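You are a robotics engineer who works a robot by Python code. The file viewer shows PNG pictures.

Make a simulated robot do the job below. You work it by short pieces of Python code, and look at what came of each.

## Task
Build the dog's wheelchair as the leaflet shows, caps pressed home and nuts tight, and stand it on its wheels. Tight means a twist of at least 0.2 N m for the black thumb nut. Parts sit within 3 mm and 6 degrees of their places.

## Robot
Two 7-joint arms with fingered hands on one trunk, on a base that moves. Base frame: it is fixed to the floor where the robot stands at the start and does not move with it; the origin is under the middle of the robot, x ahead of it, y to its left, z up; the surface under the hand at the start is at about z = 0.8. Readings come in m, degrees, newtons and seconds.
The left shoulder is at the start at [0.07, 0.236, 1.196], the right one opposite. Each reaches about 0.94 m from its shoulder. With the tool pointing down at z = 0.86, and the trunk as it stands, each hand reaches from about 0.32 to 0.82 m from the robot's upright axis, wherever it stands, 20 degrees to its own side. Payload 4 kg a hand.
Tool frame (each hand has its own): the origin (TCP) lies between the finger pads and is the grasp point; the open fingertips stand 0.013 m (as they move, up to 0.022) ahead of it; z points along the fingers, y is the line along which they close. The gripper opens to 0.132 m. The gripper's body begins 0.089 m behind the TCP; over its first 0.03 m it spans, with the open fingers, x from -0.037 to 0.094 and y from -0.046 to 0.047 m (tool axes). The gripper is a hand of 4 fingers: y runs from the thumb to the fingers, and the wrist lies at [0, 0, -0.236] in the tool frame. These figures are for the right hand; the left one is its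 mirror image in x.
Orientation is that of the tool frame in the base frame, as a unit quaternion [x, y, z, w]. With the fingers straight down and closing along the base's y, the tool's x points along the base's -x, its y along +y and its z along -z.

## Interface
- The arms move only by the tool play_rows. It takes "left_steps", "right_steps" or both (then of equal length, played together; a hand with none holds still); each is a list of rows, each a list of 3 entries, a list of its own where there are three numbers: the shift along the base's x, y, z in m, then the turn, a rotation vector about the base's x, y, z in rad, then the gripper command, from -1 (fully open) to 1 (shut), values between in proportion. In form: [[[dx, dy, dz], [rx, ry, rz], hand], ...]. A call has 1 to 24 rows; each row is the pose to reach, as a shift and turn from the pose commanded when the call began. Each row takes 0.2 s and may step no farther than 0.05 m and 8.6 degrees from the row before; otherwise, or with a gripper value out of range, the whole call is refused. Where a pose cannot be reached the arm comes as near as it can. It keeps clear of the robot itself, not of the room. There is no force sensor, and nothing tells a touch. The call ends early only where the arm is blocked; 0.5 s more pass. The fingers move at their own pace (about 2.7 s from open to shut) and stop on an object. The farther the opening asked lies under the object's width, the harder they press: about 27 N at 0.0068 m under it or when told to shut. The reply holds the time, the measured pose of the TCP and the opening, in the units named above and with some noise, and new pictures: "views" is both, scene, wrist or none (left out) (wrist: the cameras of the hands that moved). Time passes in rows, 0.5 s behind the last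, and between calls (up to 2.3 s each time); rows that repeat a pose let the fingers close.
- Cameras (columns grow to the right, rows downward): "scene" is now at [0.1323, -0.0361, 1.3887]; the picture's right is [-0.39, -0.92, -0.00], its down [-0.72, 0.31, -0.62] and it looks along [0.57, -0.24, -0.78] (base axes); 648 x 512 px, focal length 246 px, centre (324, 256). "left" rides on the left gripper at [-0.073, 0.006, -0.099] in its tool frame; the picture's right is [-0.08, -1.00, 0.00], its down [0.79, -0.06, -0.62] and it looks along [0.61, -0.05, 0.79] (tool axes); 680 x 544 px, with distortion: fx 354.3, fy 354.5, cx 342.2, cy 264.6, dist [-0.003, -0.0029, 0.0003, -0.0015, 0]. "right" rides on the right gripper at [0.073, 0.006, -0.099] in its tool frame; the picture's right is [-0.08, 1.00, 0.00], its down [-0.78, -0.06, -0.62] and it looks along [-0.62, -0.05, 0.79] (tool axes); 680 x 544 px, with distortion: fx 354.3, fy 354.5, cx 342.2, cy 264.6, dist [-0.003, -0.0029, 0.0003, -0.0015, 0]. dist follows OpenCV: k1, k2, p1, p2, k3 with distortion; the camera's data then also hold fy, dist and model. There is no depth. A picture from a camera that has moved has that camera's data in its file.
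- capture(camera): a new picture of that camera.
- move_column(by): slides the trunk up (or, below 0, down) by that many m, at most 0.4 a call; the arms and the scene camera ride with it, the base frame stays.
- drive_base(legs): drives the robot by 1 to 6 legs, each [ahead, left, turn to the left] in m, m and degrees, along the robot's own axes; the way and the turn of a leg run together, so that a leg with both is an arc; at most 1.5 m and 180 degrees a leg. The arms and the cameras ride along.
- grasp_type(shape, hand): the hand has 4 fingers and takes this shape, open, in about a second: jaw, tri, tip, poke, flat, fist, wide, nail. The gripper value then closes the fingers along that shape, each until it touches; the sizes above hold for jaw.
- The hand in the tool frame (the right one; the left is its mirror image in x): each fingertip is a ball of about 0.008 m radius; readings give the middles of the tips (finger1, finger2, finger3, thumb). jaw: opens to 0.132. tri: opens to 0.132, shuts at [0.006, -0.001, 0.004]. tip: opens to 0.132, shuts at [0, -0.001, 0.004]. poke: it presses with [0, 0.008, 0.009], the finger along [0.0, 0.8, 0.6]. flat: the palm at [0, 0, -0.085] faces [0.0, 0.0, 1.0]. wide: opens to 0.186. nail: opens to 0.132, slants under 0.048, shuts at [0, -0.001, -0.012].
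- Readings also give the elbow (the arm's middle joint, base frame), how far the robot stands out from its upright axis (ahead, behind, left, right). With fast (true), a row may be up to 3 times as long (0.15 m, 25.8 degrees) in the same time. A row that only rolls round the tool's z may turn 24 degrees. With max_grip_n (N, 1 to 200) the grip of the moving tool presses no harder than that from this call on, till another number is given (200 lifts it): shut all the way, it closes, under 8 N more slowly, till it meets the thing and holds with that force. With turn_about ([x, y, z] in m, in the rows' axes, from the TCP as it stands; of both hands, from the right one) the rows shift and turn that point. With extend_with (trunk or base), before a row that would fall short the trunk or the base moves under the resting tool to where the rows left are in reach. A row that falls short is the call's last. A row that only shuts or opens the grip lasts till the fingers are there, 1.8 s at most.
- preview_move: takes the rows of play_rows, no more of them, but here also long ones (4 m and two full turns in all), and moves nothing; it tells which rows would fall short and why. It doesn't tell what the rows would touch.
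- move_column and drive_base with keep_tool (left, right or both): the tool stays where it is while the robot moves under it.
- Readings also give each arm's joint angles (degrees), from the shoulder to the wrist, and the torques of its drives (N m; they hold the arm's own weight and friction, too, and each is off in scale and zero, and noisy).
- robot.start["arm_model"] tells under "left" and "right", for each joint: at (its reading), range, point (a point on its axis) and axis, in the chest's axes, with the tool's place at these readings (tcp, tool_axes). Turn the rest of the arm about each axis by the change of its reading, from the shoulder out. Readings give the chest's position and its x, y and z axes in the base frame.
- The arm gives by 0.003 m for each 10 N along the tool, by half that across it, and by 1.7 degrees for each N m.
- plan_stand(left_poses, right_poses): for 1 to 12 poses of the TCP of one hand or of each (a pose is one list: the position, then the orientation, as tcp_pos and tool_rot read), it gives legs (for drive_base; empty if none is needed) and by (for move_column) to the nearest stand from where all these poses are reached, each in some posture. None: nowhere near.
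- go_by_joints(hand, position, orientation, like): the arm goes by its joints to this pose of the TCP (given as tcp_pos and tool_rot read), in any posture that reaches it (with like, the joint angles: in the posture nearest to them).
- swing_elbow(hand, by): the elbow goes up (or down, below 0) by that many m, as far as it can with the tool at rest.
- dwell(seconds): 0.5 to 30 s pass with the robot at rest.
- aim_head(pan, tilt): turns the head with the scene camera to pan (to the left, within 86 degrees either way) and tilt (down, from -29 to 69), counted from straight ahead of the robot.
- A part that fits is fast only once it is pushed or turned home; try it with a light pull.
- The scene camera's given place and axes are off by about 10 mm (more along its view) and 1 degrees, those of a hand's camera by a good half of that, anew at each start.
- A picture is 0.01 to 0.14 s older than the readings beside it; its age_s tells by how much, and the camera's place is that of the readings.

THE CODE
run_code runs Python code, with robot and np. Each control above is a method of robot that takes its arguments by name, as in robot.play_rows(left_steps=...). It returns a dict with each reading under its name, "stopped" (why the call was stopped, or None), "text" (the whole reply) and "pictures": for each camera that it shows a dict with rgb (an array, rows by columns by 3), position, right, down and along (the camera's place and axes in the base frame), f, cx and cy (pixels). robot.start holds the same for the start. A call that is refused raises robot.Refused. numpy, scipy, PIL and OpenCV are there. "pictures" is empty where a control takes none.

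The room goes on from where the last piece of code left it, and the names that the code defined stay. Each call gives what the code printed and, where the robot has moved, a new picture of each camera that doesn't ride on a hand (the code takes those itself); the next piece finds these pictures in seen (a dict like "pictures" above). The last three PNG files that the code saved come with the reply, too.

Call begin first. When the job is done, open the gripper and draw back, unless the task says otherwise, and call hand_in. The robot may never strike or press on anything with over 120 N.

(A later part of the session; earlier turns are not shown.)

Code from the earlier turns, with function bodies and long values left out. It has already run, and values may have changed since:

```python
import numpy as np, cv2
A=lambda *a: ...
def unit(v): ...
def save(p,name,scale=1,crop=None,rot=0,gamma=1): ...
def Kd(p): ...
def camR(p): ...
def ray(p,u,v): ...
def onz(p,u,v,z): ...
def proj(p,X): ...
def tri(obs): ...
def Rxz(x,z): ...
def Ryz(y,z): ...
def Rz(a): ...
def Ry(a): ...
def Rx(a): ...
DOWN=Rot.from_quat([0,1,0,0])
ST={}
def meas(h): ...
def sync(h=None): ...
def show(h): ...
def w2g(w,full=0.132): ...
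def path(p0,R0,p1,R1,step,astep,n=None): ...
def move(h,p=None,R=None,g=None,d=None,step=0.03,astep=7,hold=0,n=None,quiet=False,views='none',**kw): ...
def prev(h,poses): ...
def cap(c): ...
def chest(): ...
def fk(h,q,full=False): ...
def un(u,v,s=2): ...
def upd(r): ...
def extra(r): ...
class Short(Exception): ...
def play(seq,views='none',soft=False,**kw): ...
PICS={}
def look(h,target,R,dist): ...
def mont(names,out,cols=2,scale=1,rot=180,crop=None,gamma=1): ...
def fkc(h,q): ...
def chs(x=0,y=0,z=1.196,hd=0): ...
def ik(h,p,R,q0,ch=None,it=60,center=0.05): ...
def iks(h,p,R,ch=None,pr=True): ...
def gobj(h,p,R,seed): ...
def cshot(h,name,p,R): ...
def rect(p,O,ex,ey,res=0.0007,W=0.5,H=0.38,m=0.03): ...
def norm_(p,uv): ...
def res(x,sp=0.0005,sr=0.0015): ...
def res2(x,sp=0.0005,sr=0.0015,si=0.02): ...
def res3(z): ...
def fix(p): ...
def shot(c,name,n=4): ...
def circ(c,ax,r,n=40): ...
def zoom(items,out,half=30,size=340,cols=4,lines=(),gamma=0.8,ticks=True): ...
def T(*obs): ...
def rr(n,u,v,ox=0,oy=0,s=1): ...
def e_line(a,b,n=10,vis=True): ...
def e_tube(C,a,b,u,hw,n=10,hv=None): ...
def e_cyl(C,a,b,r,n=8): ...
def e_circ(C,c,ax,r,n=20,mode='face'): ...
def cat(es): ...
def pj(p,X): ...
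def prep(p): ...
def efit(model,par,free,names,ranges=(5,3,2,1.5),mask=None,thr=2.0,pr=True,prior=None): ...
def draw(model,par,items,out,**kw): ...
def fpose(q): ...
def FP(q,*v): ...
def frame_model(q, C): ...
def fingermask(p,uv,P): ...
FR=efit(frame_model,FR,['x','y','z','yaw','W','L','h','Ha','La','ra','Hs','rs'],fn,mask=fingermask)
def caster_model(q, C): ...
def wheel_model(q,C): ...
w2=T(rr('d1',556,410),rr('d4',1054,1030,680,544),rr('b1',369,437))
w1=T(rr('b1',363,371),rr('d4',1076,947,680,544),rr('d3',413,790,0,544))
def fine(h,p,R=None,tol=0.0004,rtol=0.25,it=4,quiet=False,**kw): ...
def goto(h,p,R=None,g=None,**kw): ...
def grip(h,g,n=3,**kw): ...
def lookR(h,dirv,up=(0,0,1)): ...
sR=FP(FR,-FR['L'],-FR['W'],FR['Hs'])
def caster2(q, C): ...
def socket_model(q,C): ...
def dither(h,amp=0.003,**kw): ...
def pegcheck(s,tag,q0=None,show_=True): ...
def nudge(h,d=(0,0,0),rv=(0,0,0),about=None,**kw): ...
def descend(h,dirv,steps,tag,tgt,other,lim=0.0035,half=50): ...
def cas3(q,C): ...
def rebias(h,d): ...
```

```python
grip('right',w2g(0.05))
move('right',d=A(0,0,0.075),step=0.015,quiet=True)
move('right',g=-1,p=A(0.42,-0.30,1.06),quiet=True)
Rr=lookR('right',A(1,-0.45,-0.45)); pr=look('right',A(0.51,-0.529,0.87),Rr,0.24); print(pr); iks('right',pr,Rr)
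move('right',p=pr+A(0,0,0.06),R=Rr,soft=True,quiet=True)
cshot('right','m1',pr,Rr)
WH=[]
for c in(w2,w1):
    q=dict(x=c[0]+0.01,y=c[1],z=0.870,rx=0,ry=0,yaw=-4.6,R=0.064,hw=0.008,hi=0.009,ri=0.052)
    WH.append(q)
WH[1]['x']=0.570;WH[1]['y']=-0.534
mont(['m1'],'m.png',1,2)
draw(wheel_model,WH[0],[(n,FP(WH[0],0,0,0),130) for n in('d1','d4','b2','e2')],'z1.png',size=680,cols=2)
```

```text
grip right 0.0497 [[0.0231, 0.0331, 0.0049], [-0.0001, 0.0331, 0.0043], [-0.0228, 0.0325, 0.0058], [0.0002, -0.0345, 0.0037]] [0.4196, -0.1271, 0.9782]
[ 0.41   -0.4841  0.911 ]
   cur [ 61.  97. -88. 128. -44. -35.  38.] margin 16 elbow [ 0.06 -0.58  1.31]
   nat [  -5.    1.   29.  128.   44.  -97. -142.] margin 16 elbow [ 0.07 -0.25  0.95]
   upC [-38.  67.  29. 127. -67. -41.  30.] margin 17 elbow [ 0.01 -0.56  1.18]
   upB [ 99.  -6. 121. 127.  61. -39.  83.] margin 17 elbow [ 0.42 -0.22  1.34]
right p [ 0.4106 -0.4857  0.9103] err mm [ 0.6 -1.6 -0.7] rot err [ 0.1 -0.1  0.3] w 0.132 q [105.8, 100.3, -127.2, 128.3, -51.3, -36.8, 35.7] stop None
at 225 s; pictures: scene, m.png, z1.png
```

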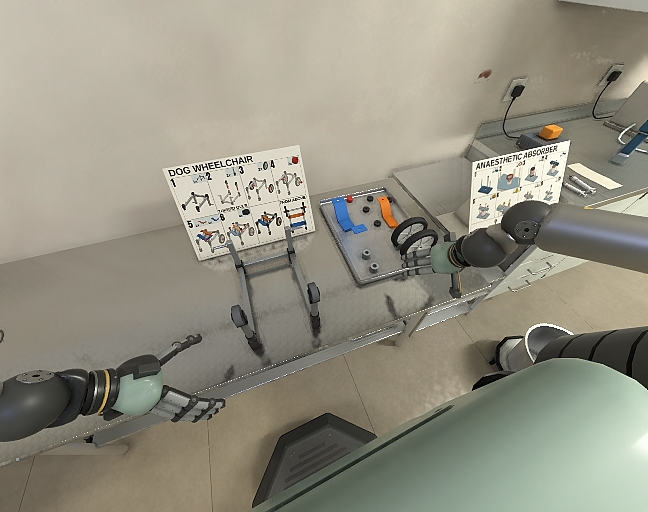

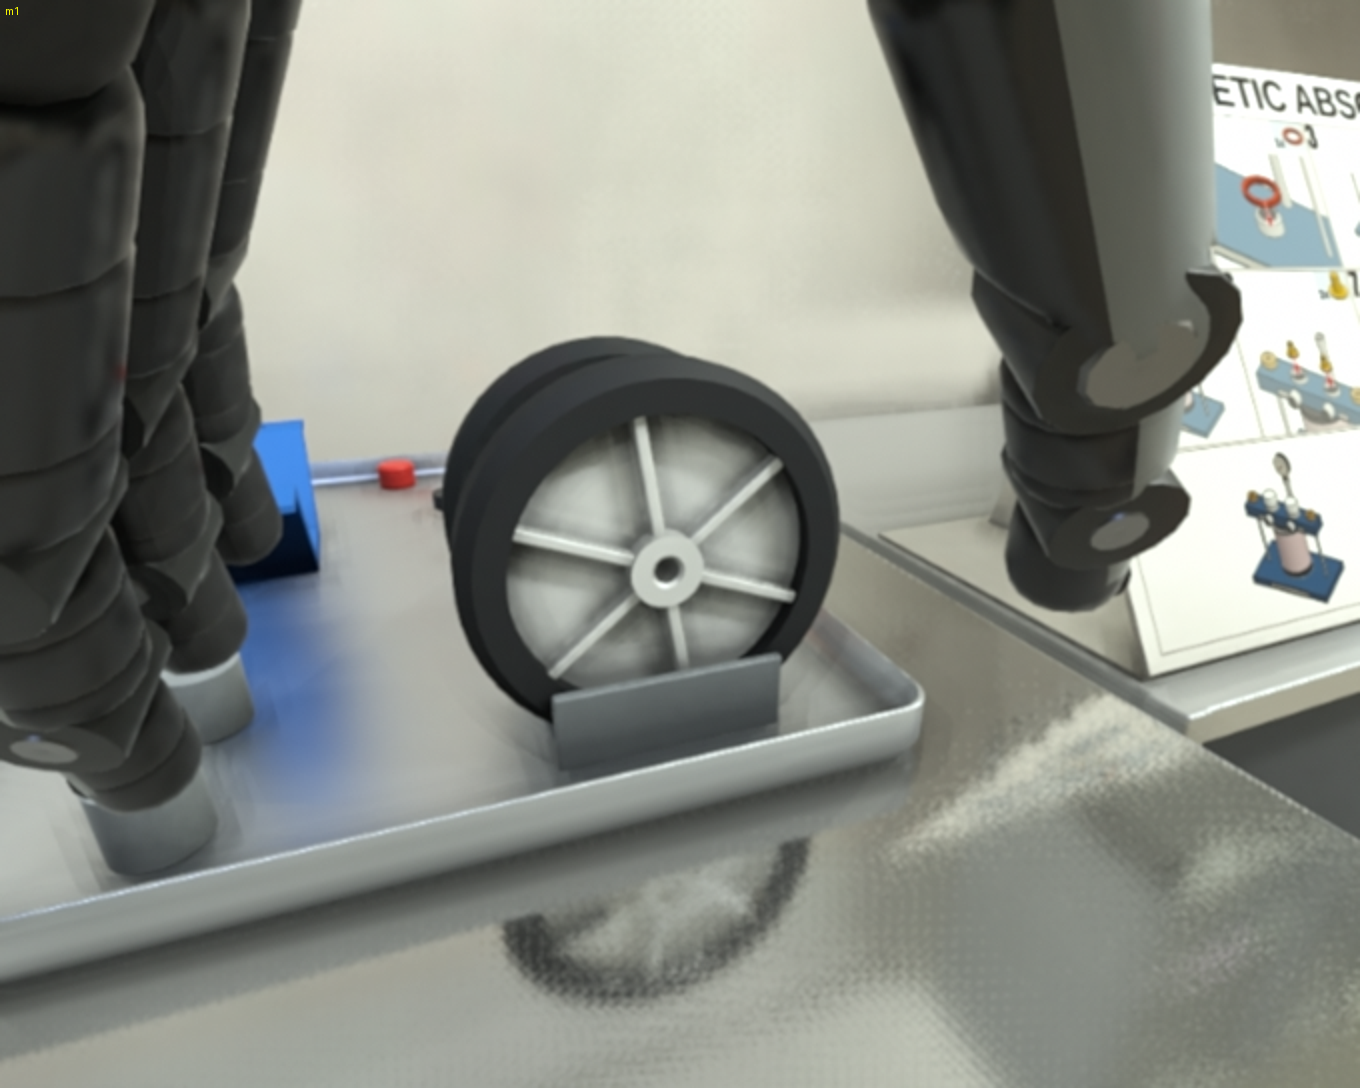

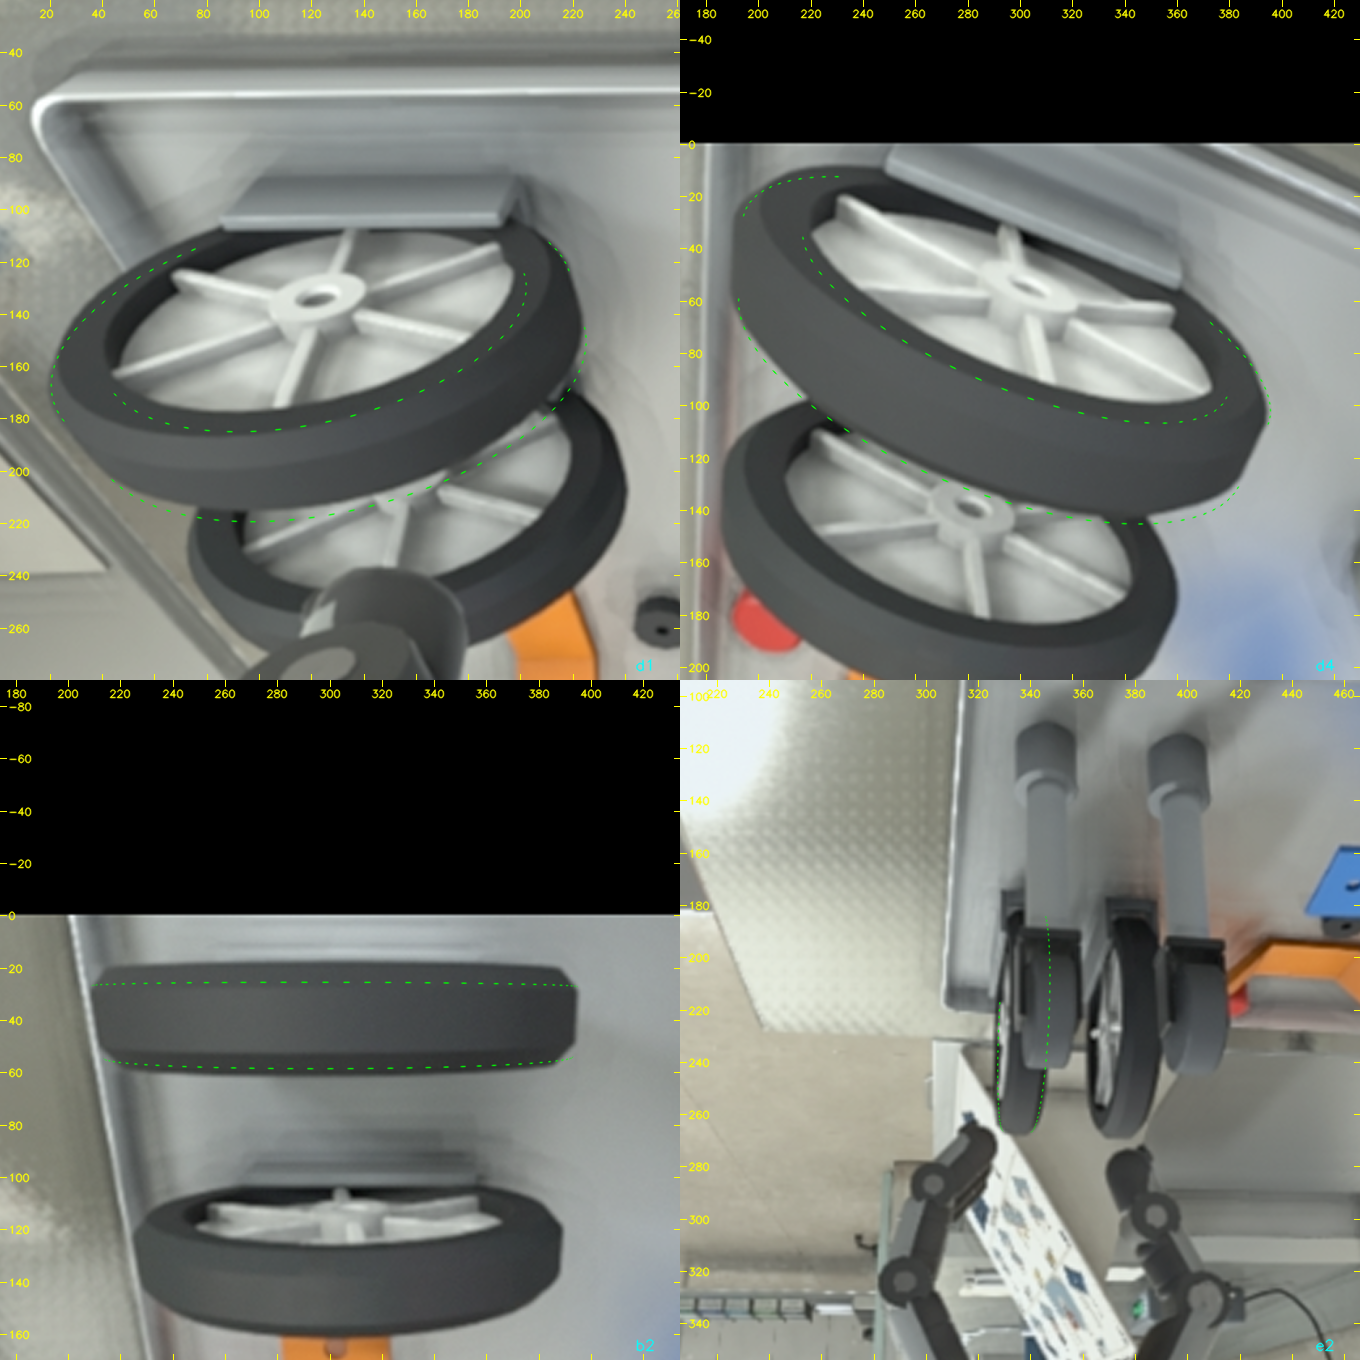

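```python
lib11 = r'''
def e_rev(C,c,ax,prof,n=60):
    """silhouette of a convex solid of revolution; prof from the +ax face to the -ax face: [(r,a),...]"""
    c=np.array(c,float);ax=unit(ax);a=unit(np.cross(ax,A(0.3,0.5,0.81)));b=np.cross(ax,a);t=np.arange(n)*2*np.pi/n
    rad=np.outer(np.cos(t),a)+np.outer(np.sin(t),b);Tg=np.cross(ax,rad);out=[]
    pp=[(0,prof[0][1])]+list(prof)+[(0,prof[-1][1])]
    for i in range(1,len(pp)-1):
        P=c+pp[i][0]*rad+pp[i][1]*ax;f=[]
        for j in(i-1,i):
            dr=pp[j+1][0]-pp[j][0];da=pp[j+1][1]-pp[j][1]
            nr=-da*rad+dr*ax;f.append(((C-P)*nr).sum(1)>0)
        out.append((P,Tg,f[0]!=f[1]))
    return out
def wheel_model(q,C):
    o,M=fpose(q);P=lambda *v:o+M@A(*v);X,Y,Z=M.T;es=[]
    s=1 if (C-o)@X>0 else -1
    face=abs(unit(C-o)@X)>0.35;R=q['R'];hw=q['hw'];cr=q['cr'];ca=q['ca']
    ok=lambda Pp:((Pp-o)[:,2]>q.get('zmin',-0.035))&((Pp-o)[:,2]<q.get('zmax',1))
    for Pp,Tg,vis in e_rev(C,o,X,[(R-cr,hw),(R,hw-ca),(R,ca-hw),(R-cr,-hw)],90): es.append((Pp,Tg,vis&ok(Pp)))
    Pp,Tg,vis=e_circ(C,P(s*hw,0,0),s*X,q['ri'],60,'near')[0]
    es.append((Pp,Tg,vis&(abs(unit(C-o)@X)>0.25)&ok(Pp)))
    if q.get('hub',1):
        Pp,Tg,vis=e_circ(C,P(s*q['hh'],0,0),s*X,q['rh'],20,'far')[0];es.append((Pp,Tg,vis&face))
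    return es
'''
open('lib11.py','w').write(lib11); exec(lib11)
q=dict(x=0.5085,y=-0.5295,z=0.869,rx=0,ry=0,yaw=-4.6,R=0.065,hw=0.010,cr=0.004,ca=0.004,ri=0.05,hh=0.0105,rh=0.012)
WH[0]=efit(wheel_model,q,['x','y','z','yaw','ry','R','hw','cr','ca','ri','hh','rh'],['d1','d3','d4','b1','b2','b4','m1','d2'],ranges=(5,3,2,1.5),mask=fingermask,prior=dict(cr=0.001,ca=0.001))
q=dict(WH[0]);q.update(x=q['x']+0.0598,y=q['y']-0.0048)
WH[1]=efit(wheel_model,q,['x','y','z','yaw','ry'],['d3','d4','b1','b2','b3','b4','d2','e2'],ranges=(5,3,2,1.5),mask=fingermask)
draw(lambda _,C:wheel_model(WH[0],C)+wheel_model(WH[1],C),None,[(n,FP(WH[0],0.02,0,0),120) for n in('m1','d4','b1','d3')],'z1.png',size=680,cols=2)
```

```text
n 598 mad px 0.37 {'x': 0.5085, 'y': -0.5302, 'z': 0.8687, 'yaw': -4.4423, 'ry': 0.2264, 'R': 0.0649, 'hw': 0.0108, 'cr': 0.0054, 'ca': 0.0051, 'ri': 0.0499, 'hh': 0.0114, 'rh': 0.0121}
n 557 mad px 0.42 {'x': 0.5686, 'y': -0.5347, 'z': 0.869, 'yaw': -4.1515, 'ry': -0.0842}
at 225 s; pictures: z1.png
```

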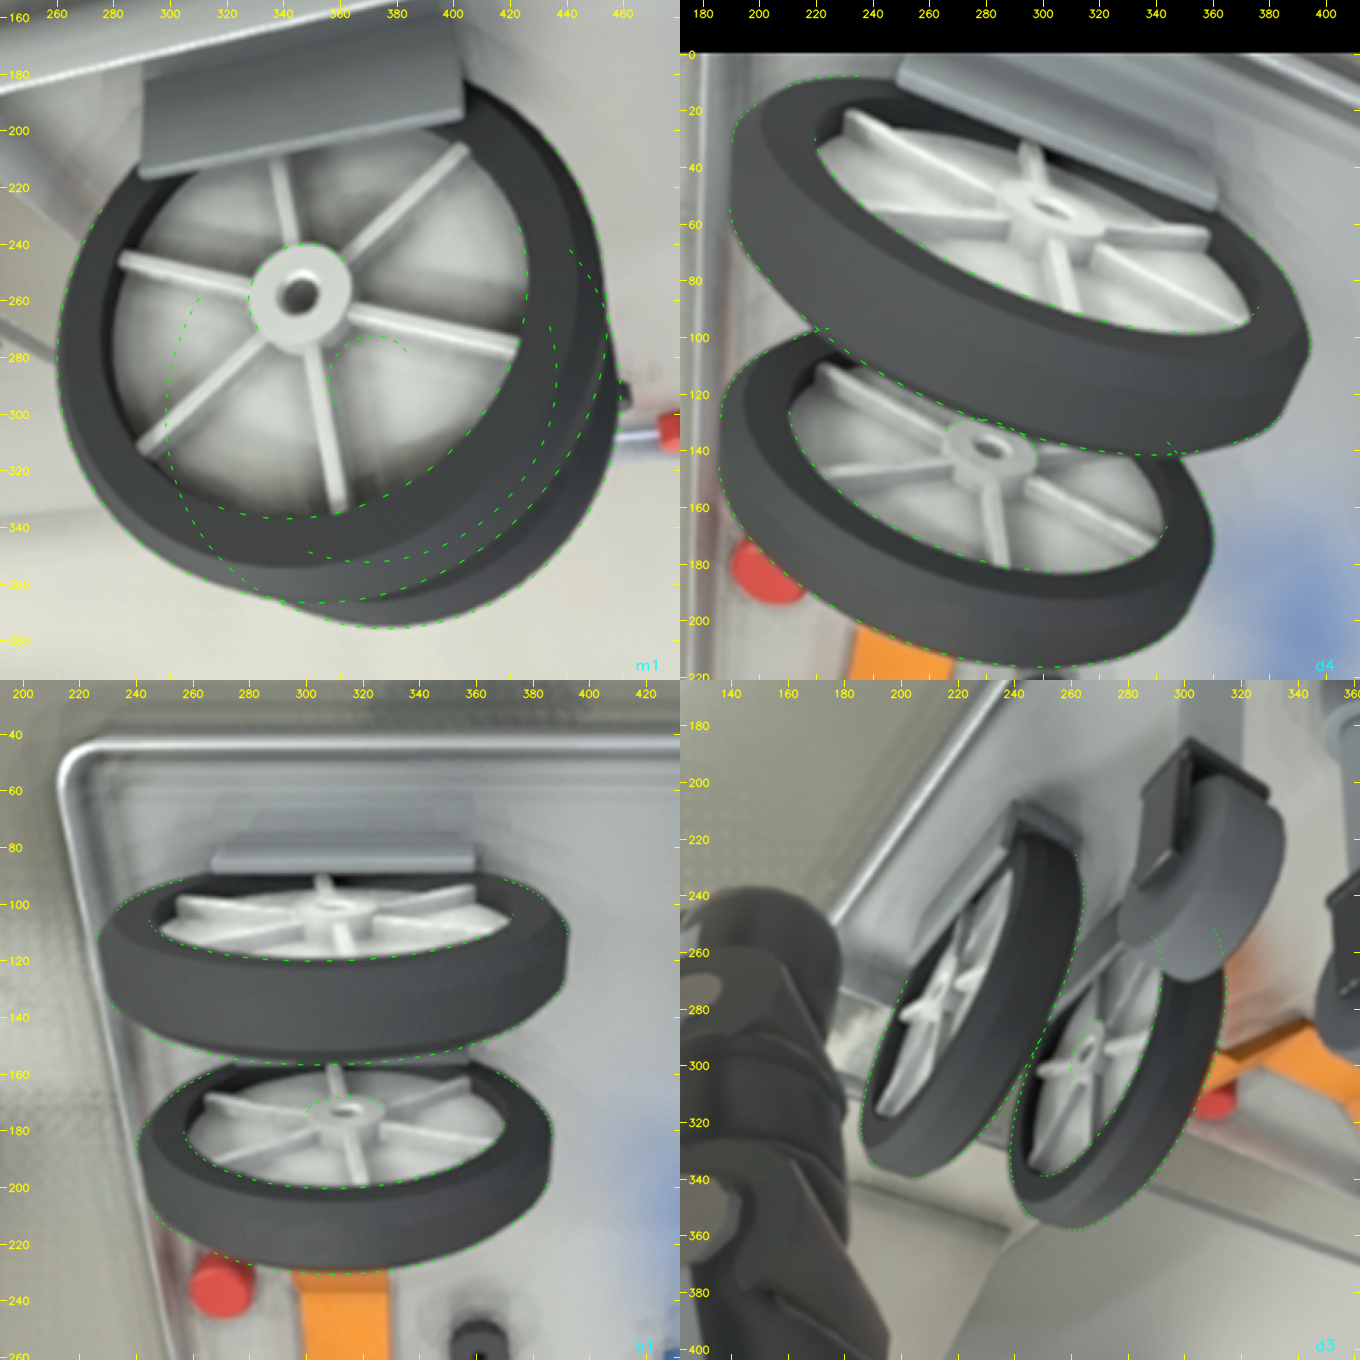

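```python
RP=Rz(85.6)*DOWN; ax=RP.apply(A(0,1,0))
wc=FP(WH[0],0,0,0)
move('right',p=A(0.42,-0.48,1.02),R=Ry(-10)*DOWN,g=w2g(0.036),quiet=True)
move('right',p=wc+A(0,0,0.11),R=RP,hold=2)
shot('right','n1')
q=efit(wheel_model,dict(WH[0],hub=0),['x','y','yaw'],['n1'],ranges=(4,2,1.5),prior=dict(x=0.002,y=0.002,yaw=2))
draw(wheel_model,q,[('n1',wc+A(0,0,0.03),160)],'z1.png',size=600)
for s in(1,-1):
  for t in(0,25):
    R_=Rz(-3.3)*Ry(-t)*DOWN;c=FP(FR,0,s*(0.085+0.065),FR['Ha']);print(s,t);iks('right',c-R_.apply(A(0,0,0.058)),R_)
```

```text
right p [ 0.5105 -0.5311  0.9798] err mm [ 2.  -0.9  1.1] rot err [0.2 0.5 0.1] w 0.0371 q [-43.4, 133.6, 4.0, 89.1, -41.9, 31.1, -53.3] stop None
n 65 mad px 0.21 {'x': 0.5086, 'y': -0.5294, 'yaw': -4.3845}
1 0
   none
1 25
   nat [ 44. -14. -41.  75.  12. -99. -56.] margin 9 elbow [ 0.32 -0.13  1.07]
   upA [  98.  -10. -108.   62.  -70.   -8.   76.] margin 13 elbow [ 0.41 -0.15  1.34]
-1 0
   upA [ 105.   18. -122.   60.  -73.   26.   45.] margin 11 elbow [ 0.4  -0.31  1.37]
   upB [107. -22. 128.  61.  69.  28. 144.] margin 1 elbow [ 0.39 -0.13  1.37]
-1 25
   nat [  27.    4.  -10.  104.   10. -106.  -87.] margin 9 elbow [ 0.25 -0.25  1.  ]
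   upA [ 100.   39. -107.   99.  -66.  -16.   62.] margin 18 elbow [ 0.36 -0.43  1.34]
at 234 s; pictures: scene, z1.png
```

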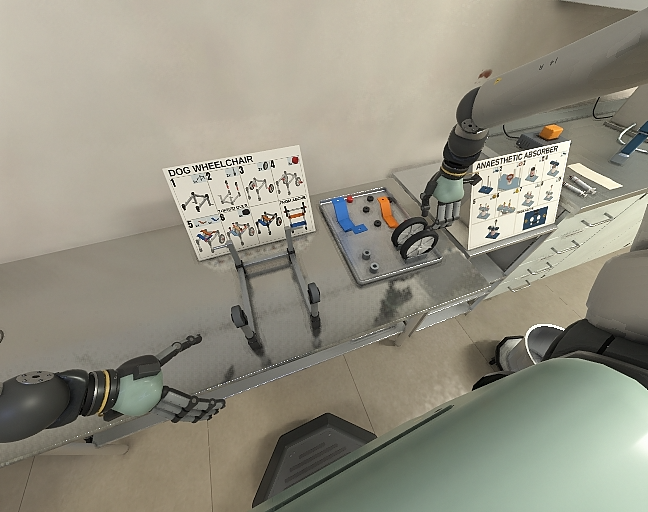

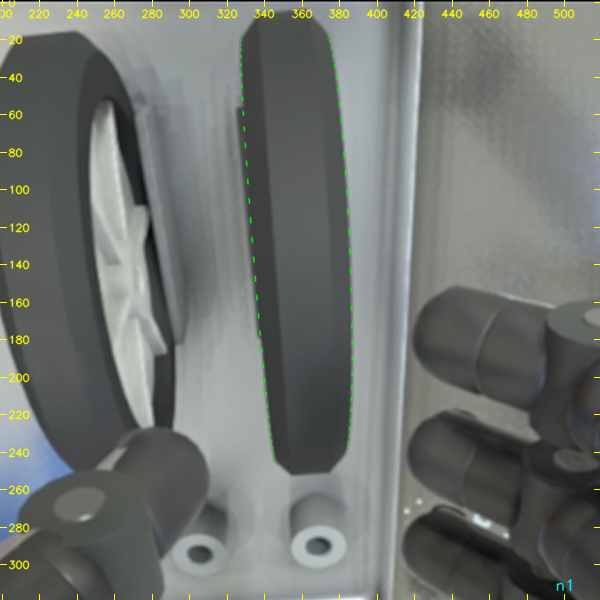

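```python
move('right',p=A(0.47,-0.42,1.07),quiet=True)
gobj('right',A(0.47,-0.40,1.07),RP,'upA')
move('right',p=wc+A(0,0,0.11),R=RP,hold=1)
move('right',p=wc+A(0,0,0.08)+ax*0.001,step=0.01,hold=1)
move('right',p=wc+A(0,0,0.058)+ax*0.0005,step=0.006,hold=1)
shot('right','n2')
grip('right',1.0,max_grip_n=25)
shot('right','n3')
zoom([('n2',(340,230),200),('n3',(340,230),200)],'z1.png',size=600)
```

```text
ik [ 133.   63. -130.  108.  -83.   17.  -46.] 0.0 1
[]
right p [ 0.4699 -0.4007  1.0705] err mm [-0.1 -0.7  0.5] rot err [ 0.3 -0.   0.2] w 0.0371 q [132.9, 63.3, -129.7, 109.2, -83.7, 16.9, -45.4] stop None
right p [ 0.5069 -0.5307  0.9784] err mm [-1.6 -0.5 -0.3] rot err [-0.1  0.1  0.2] w 0.0371 q [119.6, 64.8, -134.3, 83.9, -74.3, 13.7, -69.5] stop None
right p [ 0.5068 -0.53    0.9492] err mm [-0.7  0.1  0.5] rot err [-0.1  0.1  0.1] w 0.0371 q [114.6, 65.1, -132.3, 83.4, -71.5, 12.1, -69.2] stop None
right p [ 0.5074 -0.5298  0.9277] err mm [-0.6  0.3  1. ] rot err [-0.1  0.1  0.2] w 0.0371 q [107.6, 65.7, -126.7, 82.0, -70.5, 9.7, -70.1] stop None
grip right 0.0184 [[0.0228, 0.0148, 0.0052], [-0.0003, 0.0148, 0.0049], [-0.0229, 0.0151, 0.0049], [0.0001, -0.0185, 0.0034]] [0.5075, -0.5296, 0.9273]
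at 249 s; pictures: scene, z1.png
```

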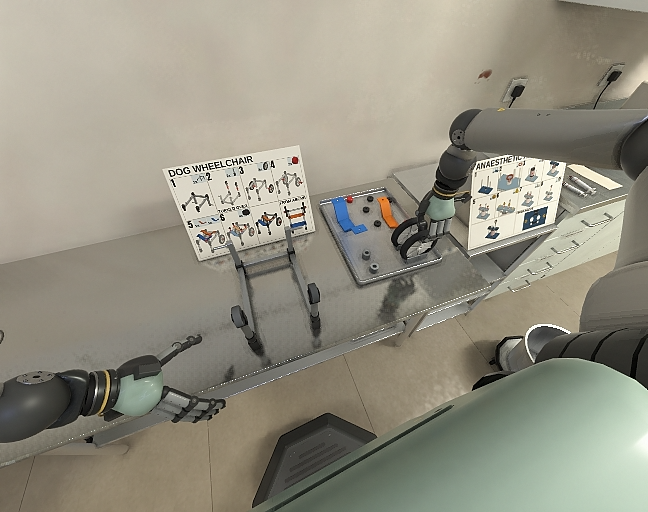

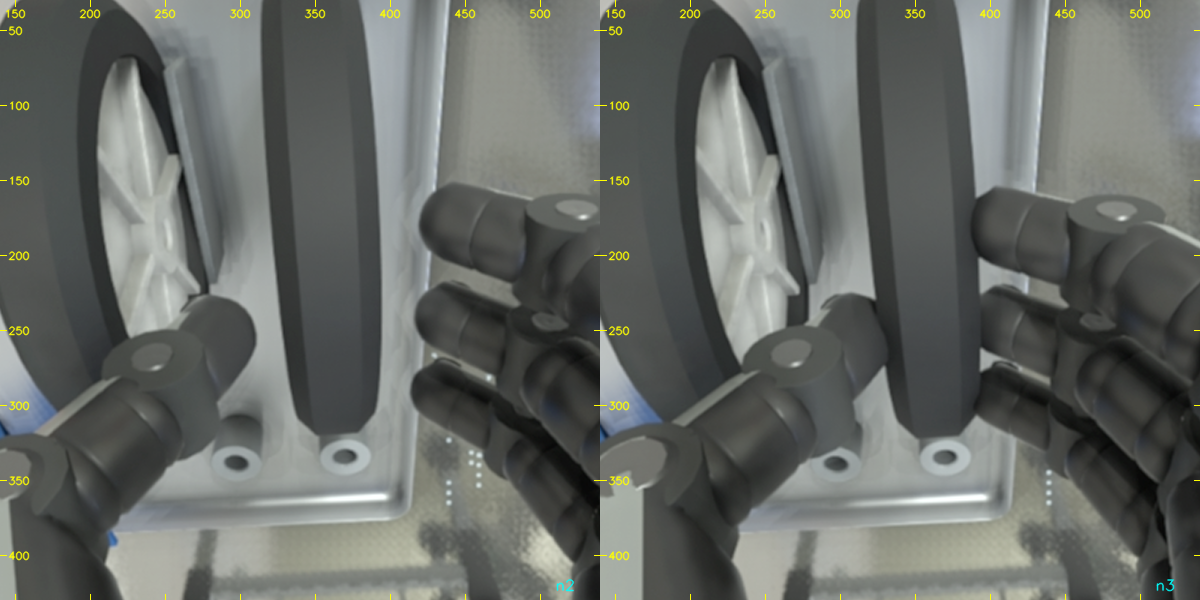

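```python
move('right',d=A(0,0,0.04),step=0.005,quiet=True)
move('right',d=A(-0.02,0.02,0.07),step=0.015,quiet=True)
move('right',p=A(0.53,-0.33,1.04),R=Rz(40)*DOWN,quiet=True,step=0.02,astep=5)
WT=A(0,-0.0018,0.058)
RW=Rz(-3.3)*Ry(-12)*DOWN
tipR=FP(FR,0,-0.131,FR['Ha']); Yf=fpose(FR)[1][:,1]
c=tipR-Yf*0.011-Yf*0.035
move('right',p=c-RW.apply(WT)+A(0,0,0.02),R=RW,step=0.02,astep=5,quiet=True)
move('right',p=c+Yf*0.023-RW.apply(WT),step=0.008,hold=1)
Rl=lookR('left',A(0.38,-1,-0.45)); pl=look('left',tipR,Rl,0.29); print(pl); iks('left',pl,Rl)
move('left',p=A(0.38,0.2,1.08),quiet=True)
move('left',p=A(0.56,0.06,1.08),R=Rl,quiet=True)
move('left',p=pl,hold=1)
shot('left','o1l');shot('right','o1r');mont(['o1l','o1r'],'m.png',2,1.2)
```

```text
right p [ 0.6556 -0.2088  0.9944] err mm [ 0.6  0.  -0.8] rot err [ 0.1  0.1 -0. ] w 0.0182 q [105.6, 30.3, -115.1, 83.7, -67.5, 5.1, 57.1] stop None
[ 0.6133 -0.0436  1.0006]
   cur [ 91.  22. -95.  86. -56.   3.  -8.] margin 28 elbow [0.41 0.34 1.3 ]
   nat [  34.  -19.  -17.   88.   48. -111.  177.] margin 4 elbow [0.28 0.12 1.04]
left p [ 0.6132 -0.0439  1.0018] err mm [-0.1 -0.3  1.2] rot err [-0.1  0.3 -0.1] w 0.1319 q [99.0, 21.3, -107.1, 89.3, -46.5, 8.2, -1.7] stop None
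at 266 s; pictures: scene, m.png
```

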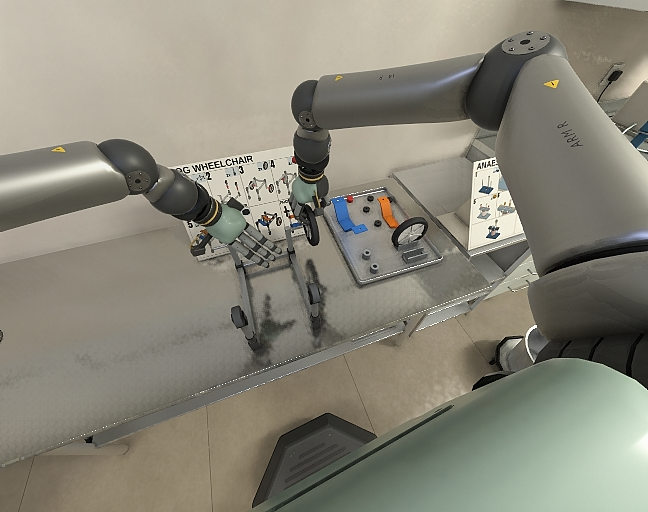

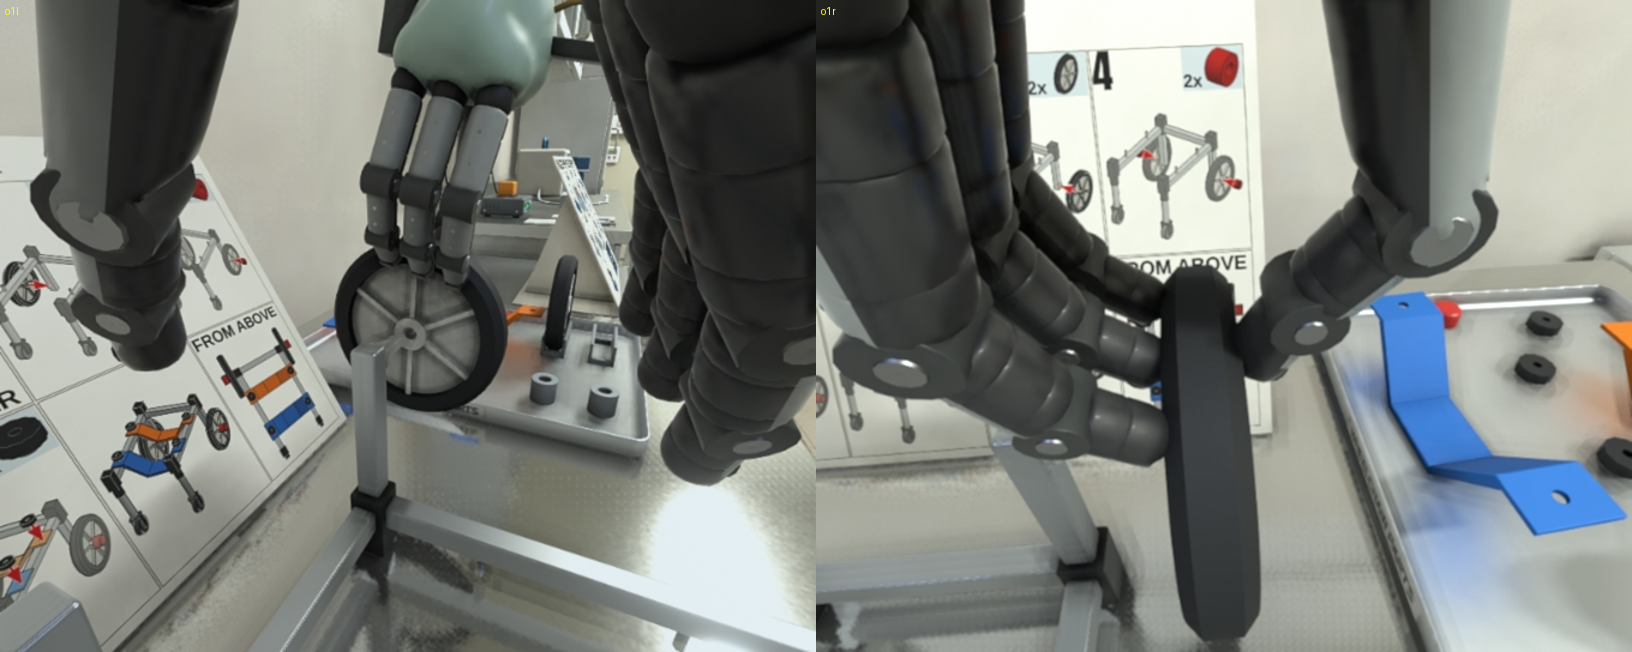

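```python
FR['rs']=0.0112
def handmask(p,uv,P):
    ok=fingermask(p,uv,P)
    if p['cam']=='right' and abs(p['tips'][3][1])<0.04:
        u,v=uv.T;ok&=~(((u>385)&(v>150))|((u<330)&(v>220)))
    return ok
F1=efit(frame_model,dict(FR,sockets=0),['x','y','yaw'],['o1l','o1r'],ranges=(5,3,2,1.5),mask=handmask)
def wheel_init(h='right',WT=WT):
    m,Rm=meas(h);c=m+Rm.apply(WT);a=Rm.apply(A(0,1,0))
    q=dict(WH[0]);q.update(x=c[0],y=c[1],z=c[2],yaw=np.degrees(np.arctan2(a[1],a[0])),ry=-np.degrees(np.arcsin(a[2])),zmin=-1,zmax=0.04);return q
def wmodel(q,C):
    o,M=fpose(q)
    if abs(unit(C-o)@M[:,0])<0.2: q=dict(q,zmax=1)
    return wheel_model(q,C)
q=efit(wmodel,wheel_init(),['x','y','z','yaw','ry'],['o1l','o1r'],ranges=(5,3,2,1.5))
draw(lambda _,C:wmodel(q,C)+frame_model(F1,C),None,[('o1l',tipR,100),('o1l',tipR,35),('o1r',tipR,200)],'z1.png',size=600)
def rel(F,q,s):
    o,M=fpose(F);w,Mw=fpose(q);a=Mw[:,0]*np.sign(Mw[:,0]@M[:,1]);tip=FP(F,0,s*0.131,F['Ha'])
    d=M.T@(tip-(w-s*a*0.011));print('tip - hub mouth (frame axes) mm',np.round(d*1000,1),'wheel axis',np.round(M.T@a,4));return M@d,a
rel(F1,q,-1)
```

```text
n 138 mad px 0.73 {'x': 0.677, 'y': -0.0591, 'yaw': -3.6345}
n 139 mad px 0.27 {'x': 0.6666, 'y': -0.2127, 'z': 0.9373, 'yaw': 86.804, 'ry': 0.7212}
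tip - hub mouth (frame axes) mm [ 0.7 11.9  1.3] wheel axis [-0.0077  0.9999 -0.0126]
at 266 s; pictures: z1.png
```

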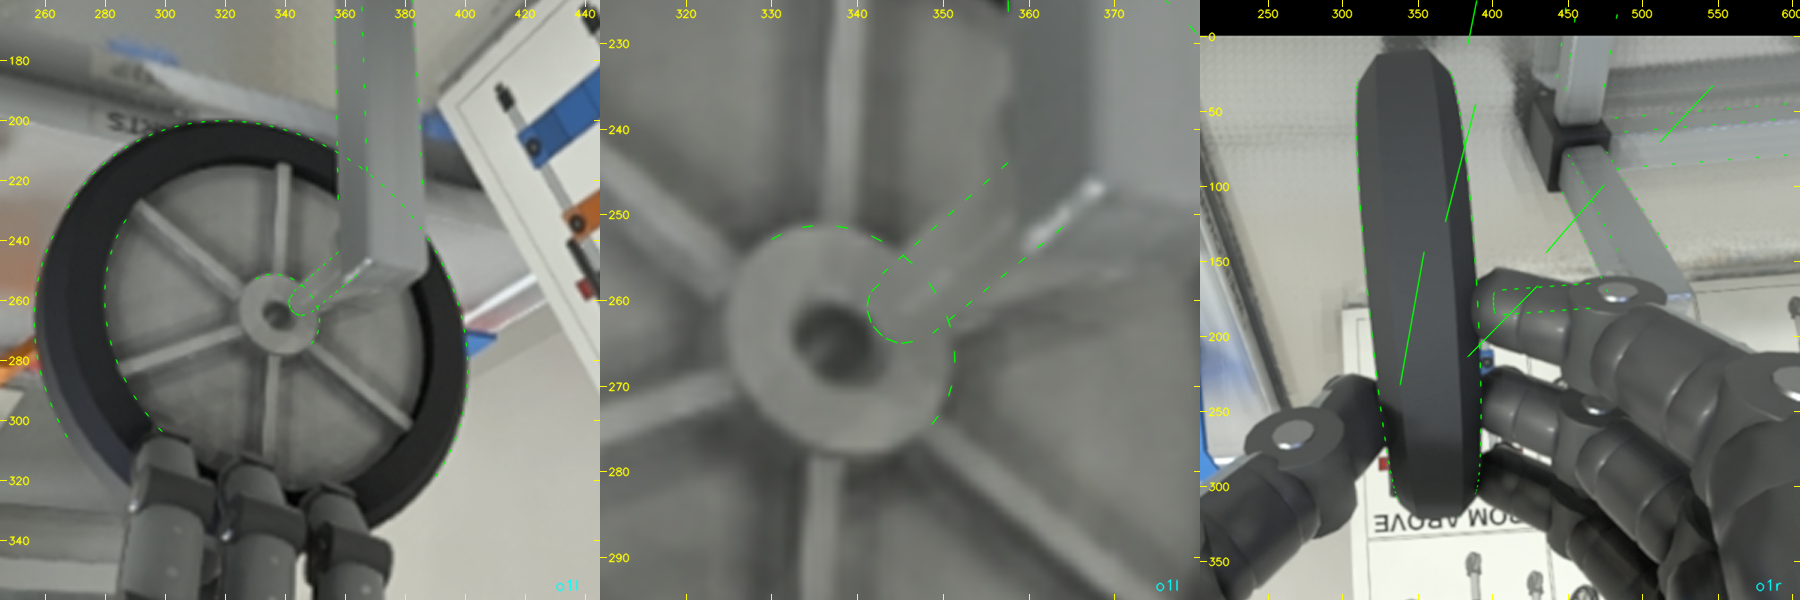

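```python
d,a=rel(F1,q,-1)
nudge('right',d-Yf*0.0025,(0.7,0,-0.3),FP(q,0,0,0),step=0.003,hold=1)
def hubcheck(tag,s,F,view='left'):
    shot('left',tag+'l',8);shot('right',tag+'r')
    q=efit(wmodel,wheel_init(),['x','y','z','yaw','ry'],[tag+'l',tag+'r'],ranges=(4,2,1.5))
    d,a=rel(F,q,s);tip=FP(F,0,s*0.131,F['Ha'])
    p=PICS[tag+'l'];uv=proj(p,tip);u0,v0=int(uv[0])-30,int(uv[1])-30
    g=np.asarray(p['rgb'],float)[v0:v0+60,u0:u0+60];lo,hi=np.percentile(g,[1,99])
    PICS['_e']=dict(p,rgb=np.clip((np.asarray(p['rgb'],float)-lo)/(hi-lo)*255,0,255).astype(np.uint8))
    zoom([('_e',tip,25)],'z2.png',size=600,gamma=1)
    draw(lambda _,C:wmodel(q,C)+frame_model(F,C),None,[(tag+'l',tip,25),(tag+'r',tip,160)],'z1.png',size=600)
    return q,d,a
q,d,a=hubcheck('o2',-1,F1)
```

```text
tip - hub mouth (frame axes) mm [ 0.7 11.9  1.3] wheel axis [-0.0077  0.9999 -0.0126]
right p [ 0.6553 -0.2002  0.9968] err mm [-1.  -0.1  0.3] rot err [-0.1  0.  -0. ] w 0.0182 q [105.5, 29.6, -114.3, 83.8, -67.8, 5.2, 58.2] stop None
n 125 mad px 0.2 {'x': 0.6685, 'y': -0.2022, 'z': 0.9406, 'yaw': 86.7926, 'ry': 0.3391}
tip - hub mouth (frame axes) mm [-0.5  1.3 -2.1] wheel axis [-0.0075  1.     -0.0059]
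at 268 s; pictures: scene, z2.png, z1.png
```

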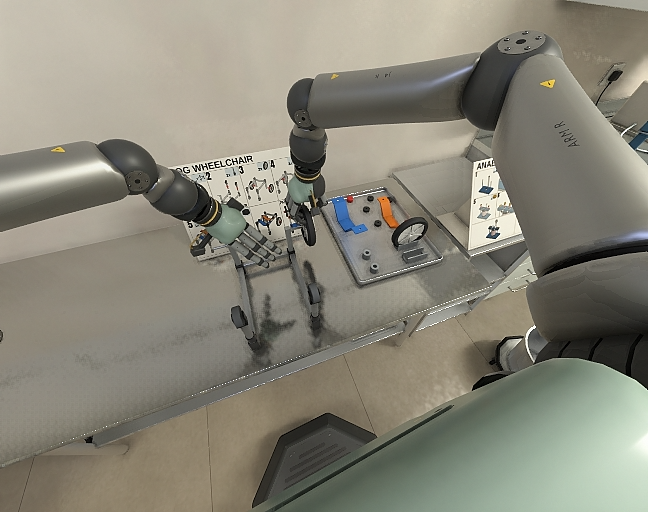

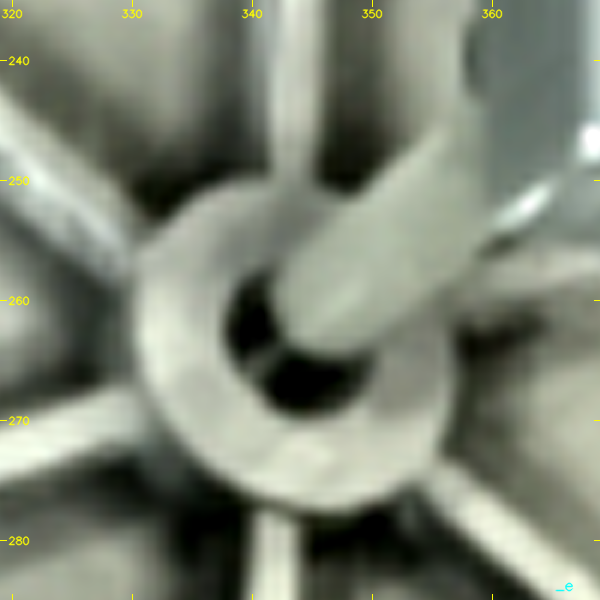

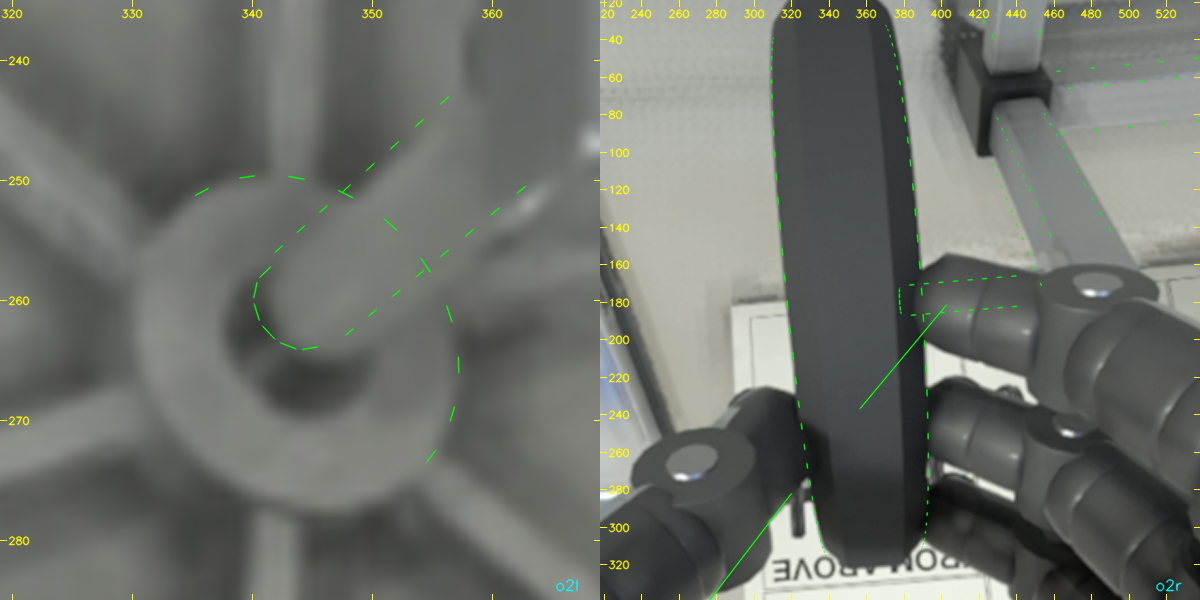

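```python
lib12 = r'''
def enh(name,X,half=25,out='_e'):
    p=PICS[name];uv=proj(p,X) if len(X)==3 else X;u0,v0=int(uv[0])-half,int(uv[1])-half
    g=np.asarray(p['rgb'],float)[max(v0,0):v0+2*half,max(u0,0):u0+2*half];lo,hi=np.percentile(g,[1,99])
    q={k:v for k,v in p.items() if k!='_g'};q['rgb']=np.clip((np.asarray(p['rgb'],float)-lo)/(hi-lo)*230+12,0,255).astype(np.uint8);PICS[out]=q;return out
def axle_model(q,C):
    t=A(q['x'],q['y'],q['z']);a=q['a']   # a points from the post to the tip
    es=e_cyl(C,t-a*q.get('l0',0.002),t-a*q.get('l1',0.022),0.0039,12)
    if q.get('end',1): es+=e_circ(C,t-a*0.0008,a,0.0038,20,'sil')
    return es
'''
open('lib12.py','w').write(lib12); exec(lib12)
nudge('right',A(0.0011,0,-0.0021),step=0.001,hold=1)
def hubcheck(tag,s,F):
    shot('left',tag+'l',10);shot('right',tag+'r')
    q=efit(wmodel,wheel_init(),['x','y','z','yaw','ry'],[tag+'l',tag+'r'],ranges=(4,2,1.5))
    q=efit(wmodel,q,['x','z'],[tag+'l'],ranges=(2,1.5))
    Fr=efit(frame_model,dict(F,sockets=0,axles=0),['y'],[tag+'r'],ranges=(4,2,1.5),mask=handmask)
    tip=FP(F,0,s*0.131,F['Ha']);M=fpose(F)[1];tip[1]+=Fr['y']-F['y']
    e=enh(tag+'l',tip)
    ax_=efit(axle_model,dict(x=tip[0],y=tip[1],z=tip[2],a=s*M[:,1]),['x','z'],[e],ranges=(2.5,1.5,1))
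    tip=A(ax_['x'],ax_['y'],ax_['z'])
    w,Mw=fpose(q);a=Mw[:,0]*np.sign(Mw[:,0]@M[:,1]);d=tip-(w-s*a*0.011)
    print('tip - hub mouth (frame axes) mm',np.round(M.T@d*1000,1),'wheel axis',np.round(M.T@a,4))
    zoom([(e,tip,25)],'z2.png',size=600,gamma=1)
    draw(lambda _,C:wmodel(q,C)+axle_model(ax_,C),None,[(e,tip,25)],'z1.png',size=600,gamma=1)
    return q,d,a
q,d,a=hubcheck('o3',-1,F1)
```

```text
right p [ 0.6566 -0.2003  0.9955] err mm [-0.8 -0.2  1.1] rot err [-0.1  0.  -0. ] w 0.0182 q [105.3, 29.5, -114.4, 83.3, -67.7, 5.2, 58.0] stop None
n 133 mad px 0.27 {'x': 0.67, 'y': -0.2025, 'z': 0.9391, 'yaw': 86.6673, 'ry': 0.4065}
n 80 mad px 0.18 {'x': 0.6701, 'z': 0.9392}
n 37 mad px 0.33 {'y': -0.0577}
n 34 mad px 0.17 {'x': 0.6695, 'z': 0.9394}
tip - hub mouth (frame axes) mm [-1.4  2.9  0.3] wheel axis [-0.0053  1.     -0.0071]
at 269 s; pictures: scene, z2.png, z1.png
```

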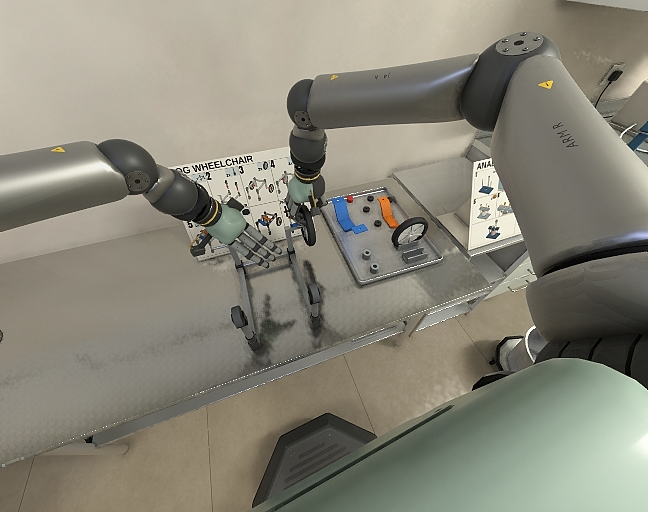

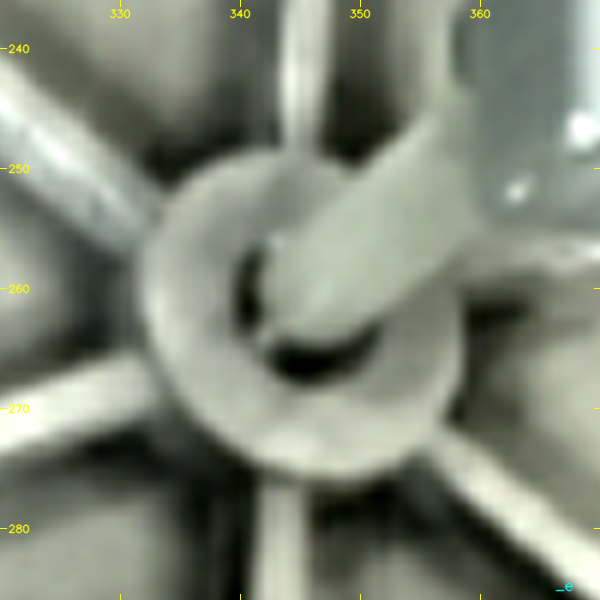

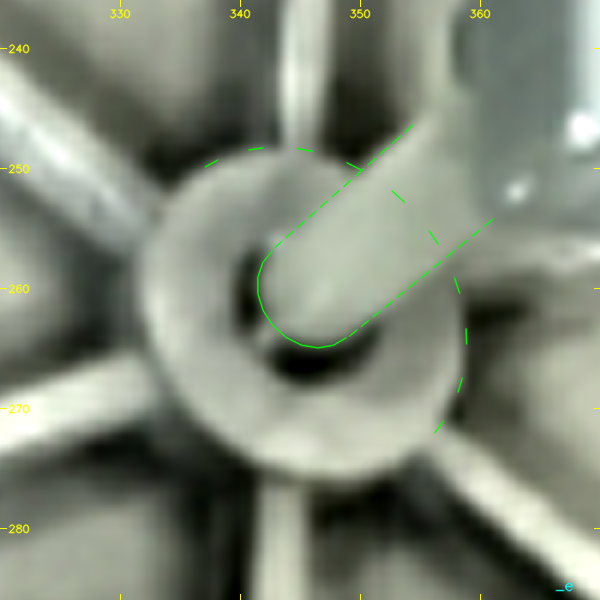

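```python
nudge('right',A(-0.0010,0,0),step=0.001,quiet=True)
Yf=fpose(F1)[1][:,1]; tipR=FP(F1,0,-0.131,F1['Ha'])
its=[]
for i,s_ in enumerate([0.003,0.002,0.003]):
    move('right',d=Yf*s_,step=0.001); shot('left','p%d'%i,6); its.append((enh('p%d'%i,tipR,out='_p%d'%i),(350,256),28))
zoom(its,'z1.png',size=500,gamma=1)
```

```text
right p [ 0.6554 -0.1967  0.9956] err mm [-1.2  0.4  1.2] rot err [-0.1 -0.1 -0. ] w 0.0182 q [105.2, 29.3, -114.1, 83.9, -67.8, 4.8, 58.7] stop None
right p [ 0.6569 -0.1948  0.9948] err mm [0.1 0.3 0.4] rot err [-0.1 -0.1 -0. ] w 0.0182 q [105.1, 28.8, -114.1, 83.4, -67.8, 4.9, 58.7] stop None
right p [ 0.6573 -0.1926  0.9951] err mm [ 0.4 -0.5  0.7] rot err [-0.1 -0.1 -0. ] w 0.0182 q [105.0, 28.7, -114.0, 83.4, -67.8, 4.8, 58.9] stop None
at 272 s; pictures: scene, z1.png
```

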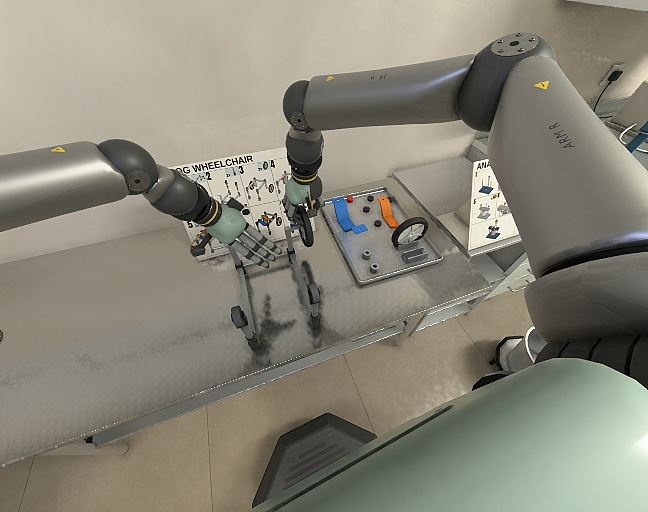

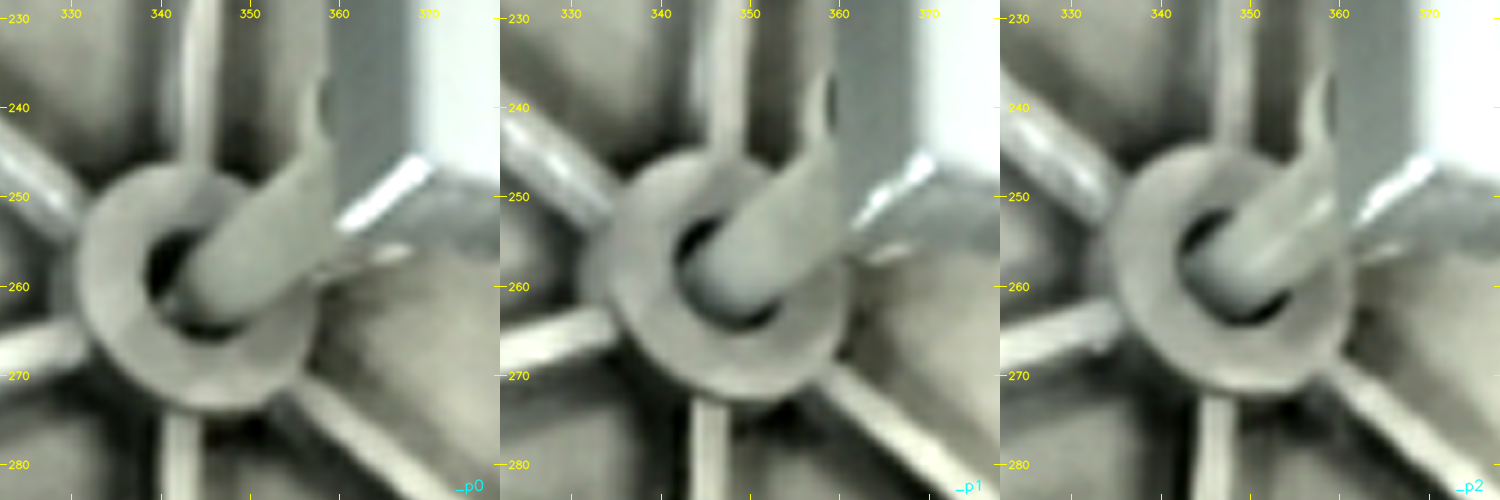

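```python
its=[]
for i,s_ in enumerate([0.005,0.006,0.008]):
    move('right',d=Yf*s_,step=0.002); shot('left','p%d'%i,4); its.append((enh('p%d'%i,(360,250),35,out='_p%d'%i),(365,250),35))
zoom(its,'z1.png',size=500,gamma=1)
```

```text
right p [ 0.6583 -0.1864  0.9941] err mm [ 1.   0.8 -0.3] rot err [-0.1 -0.1 -0. ] w 0.0182 q [104.8, 27.9, -113.8, 82.9, -68.0, 4.9, 59.2] stop None
right p [ 0.6585 -0.1811  0.9944] err mm [ 0.9  0.1 -0. ] rot err [-0.1 -0.1 -0. ] w 0.0182 q [104.7, 27.2, -113.5, 82.6, -68.1, 4.9, 59.7] stop None
right p [ 0.6591 -0.1733  0.995 ] err mm [ 0.9 -0.1  0.6] rot err [-0.1 -0.1 -0. ] w 0.0182 q [104.5, 26.2, -113.2, 82.2, -68.3, 4.9, 60.2] stop None
at 275 s; pictures: scene, z1.png
```

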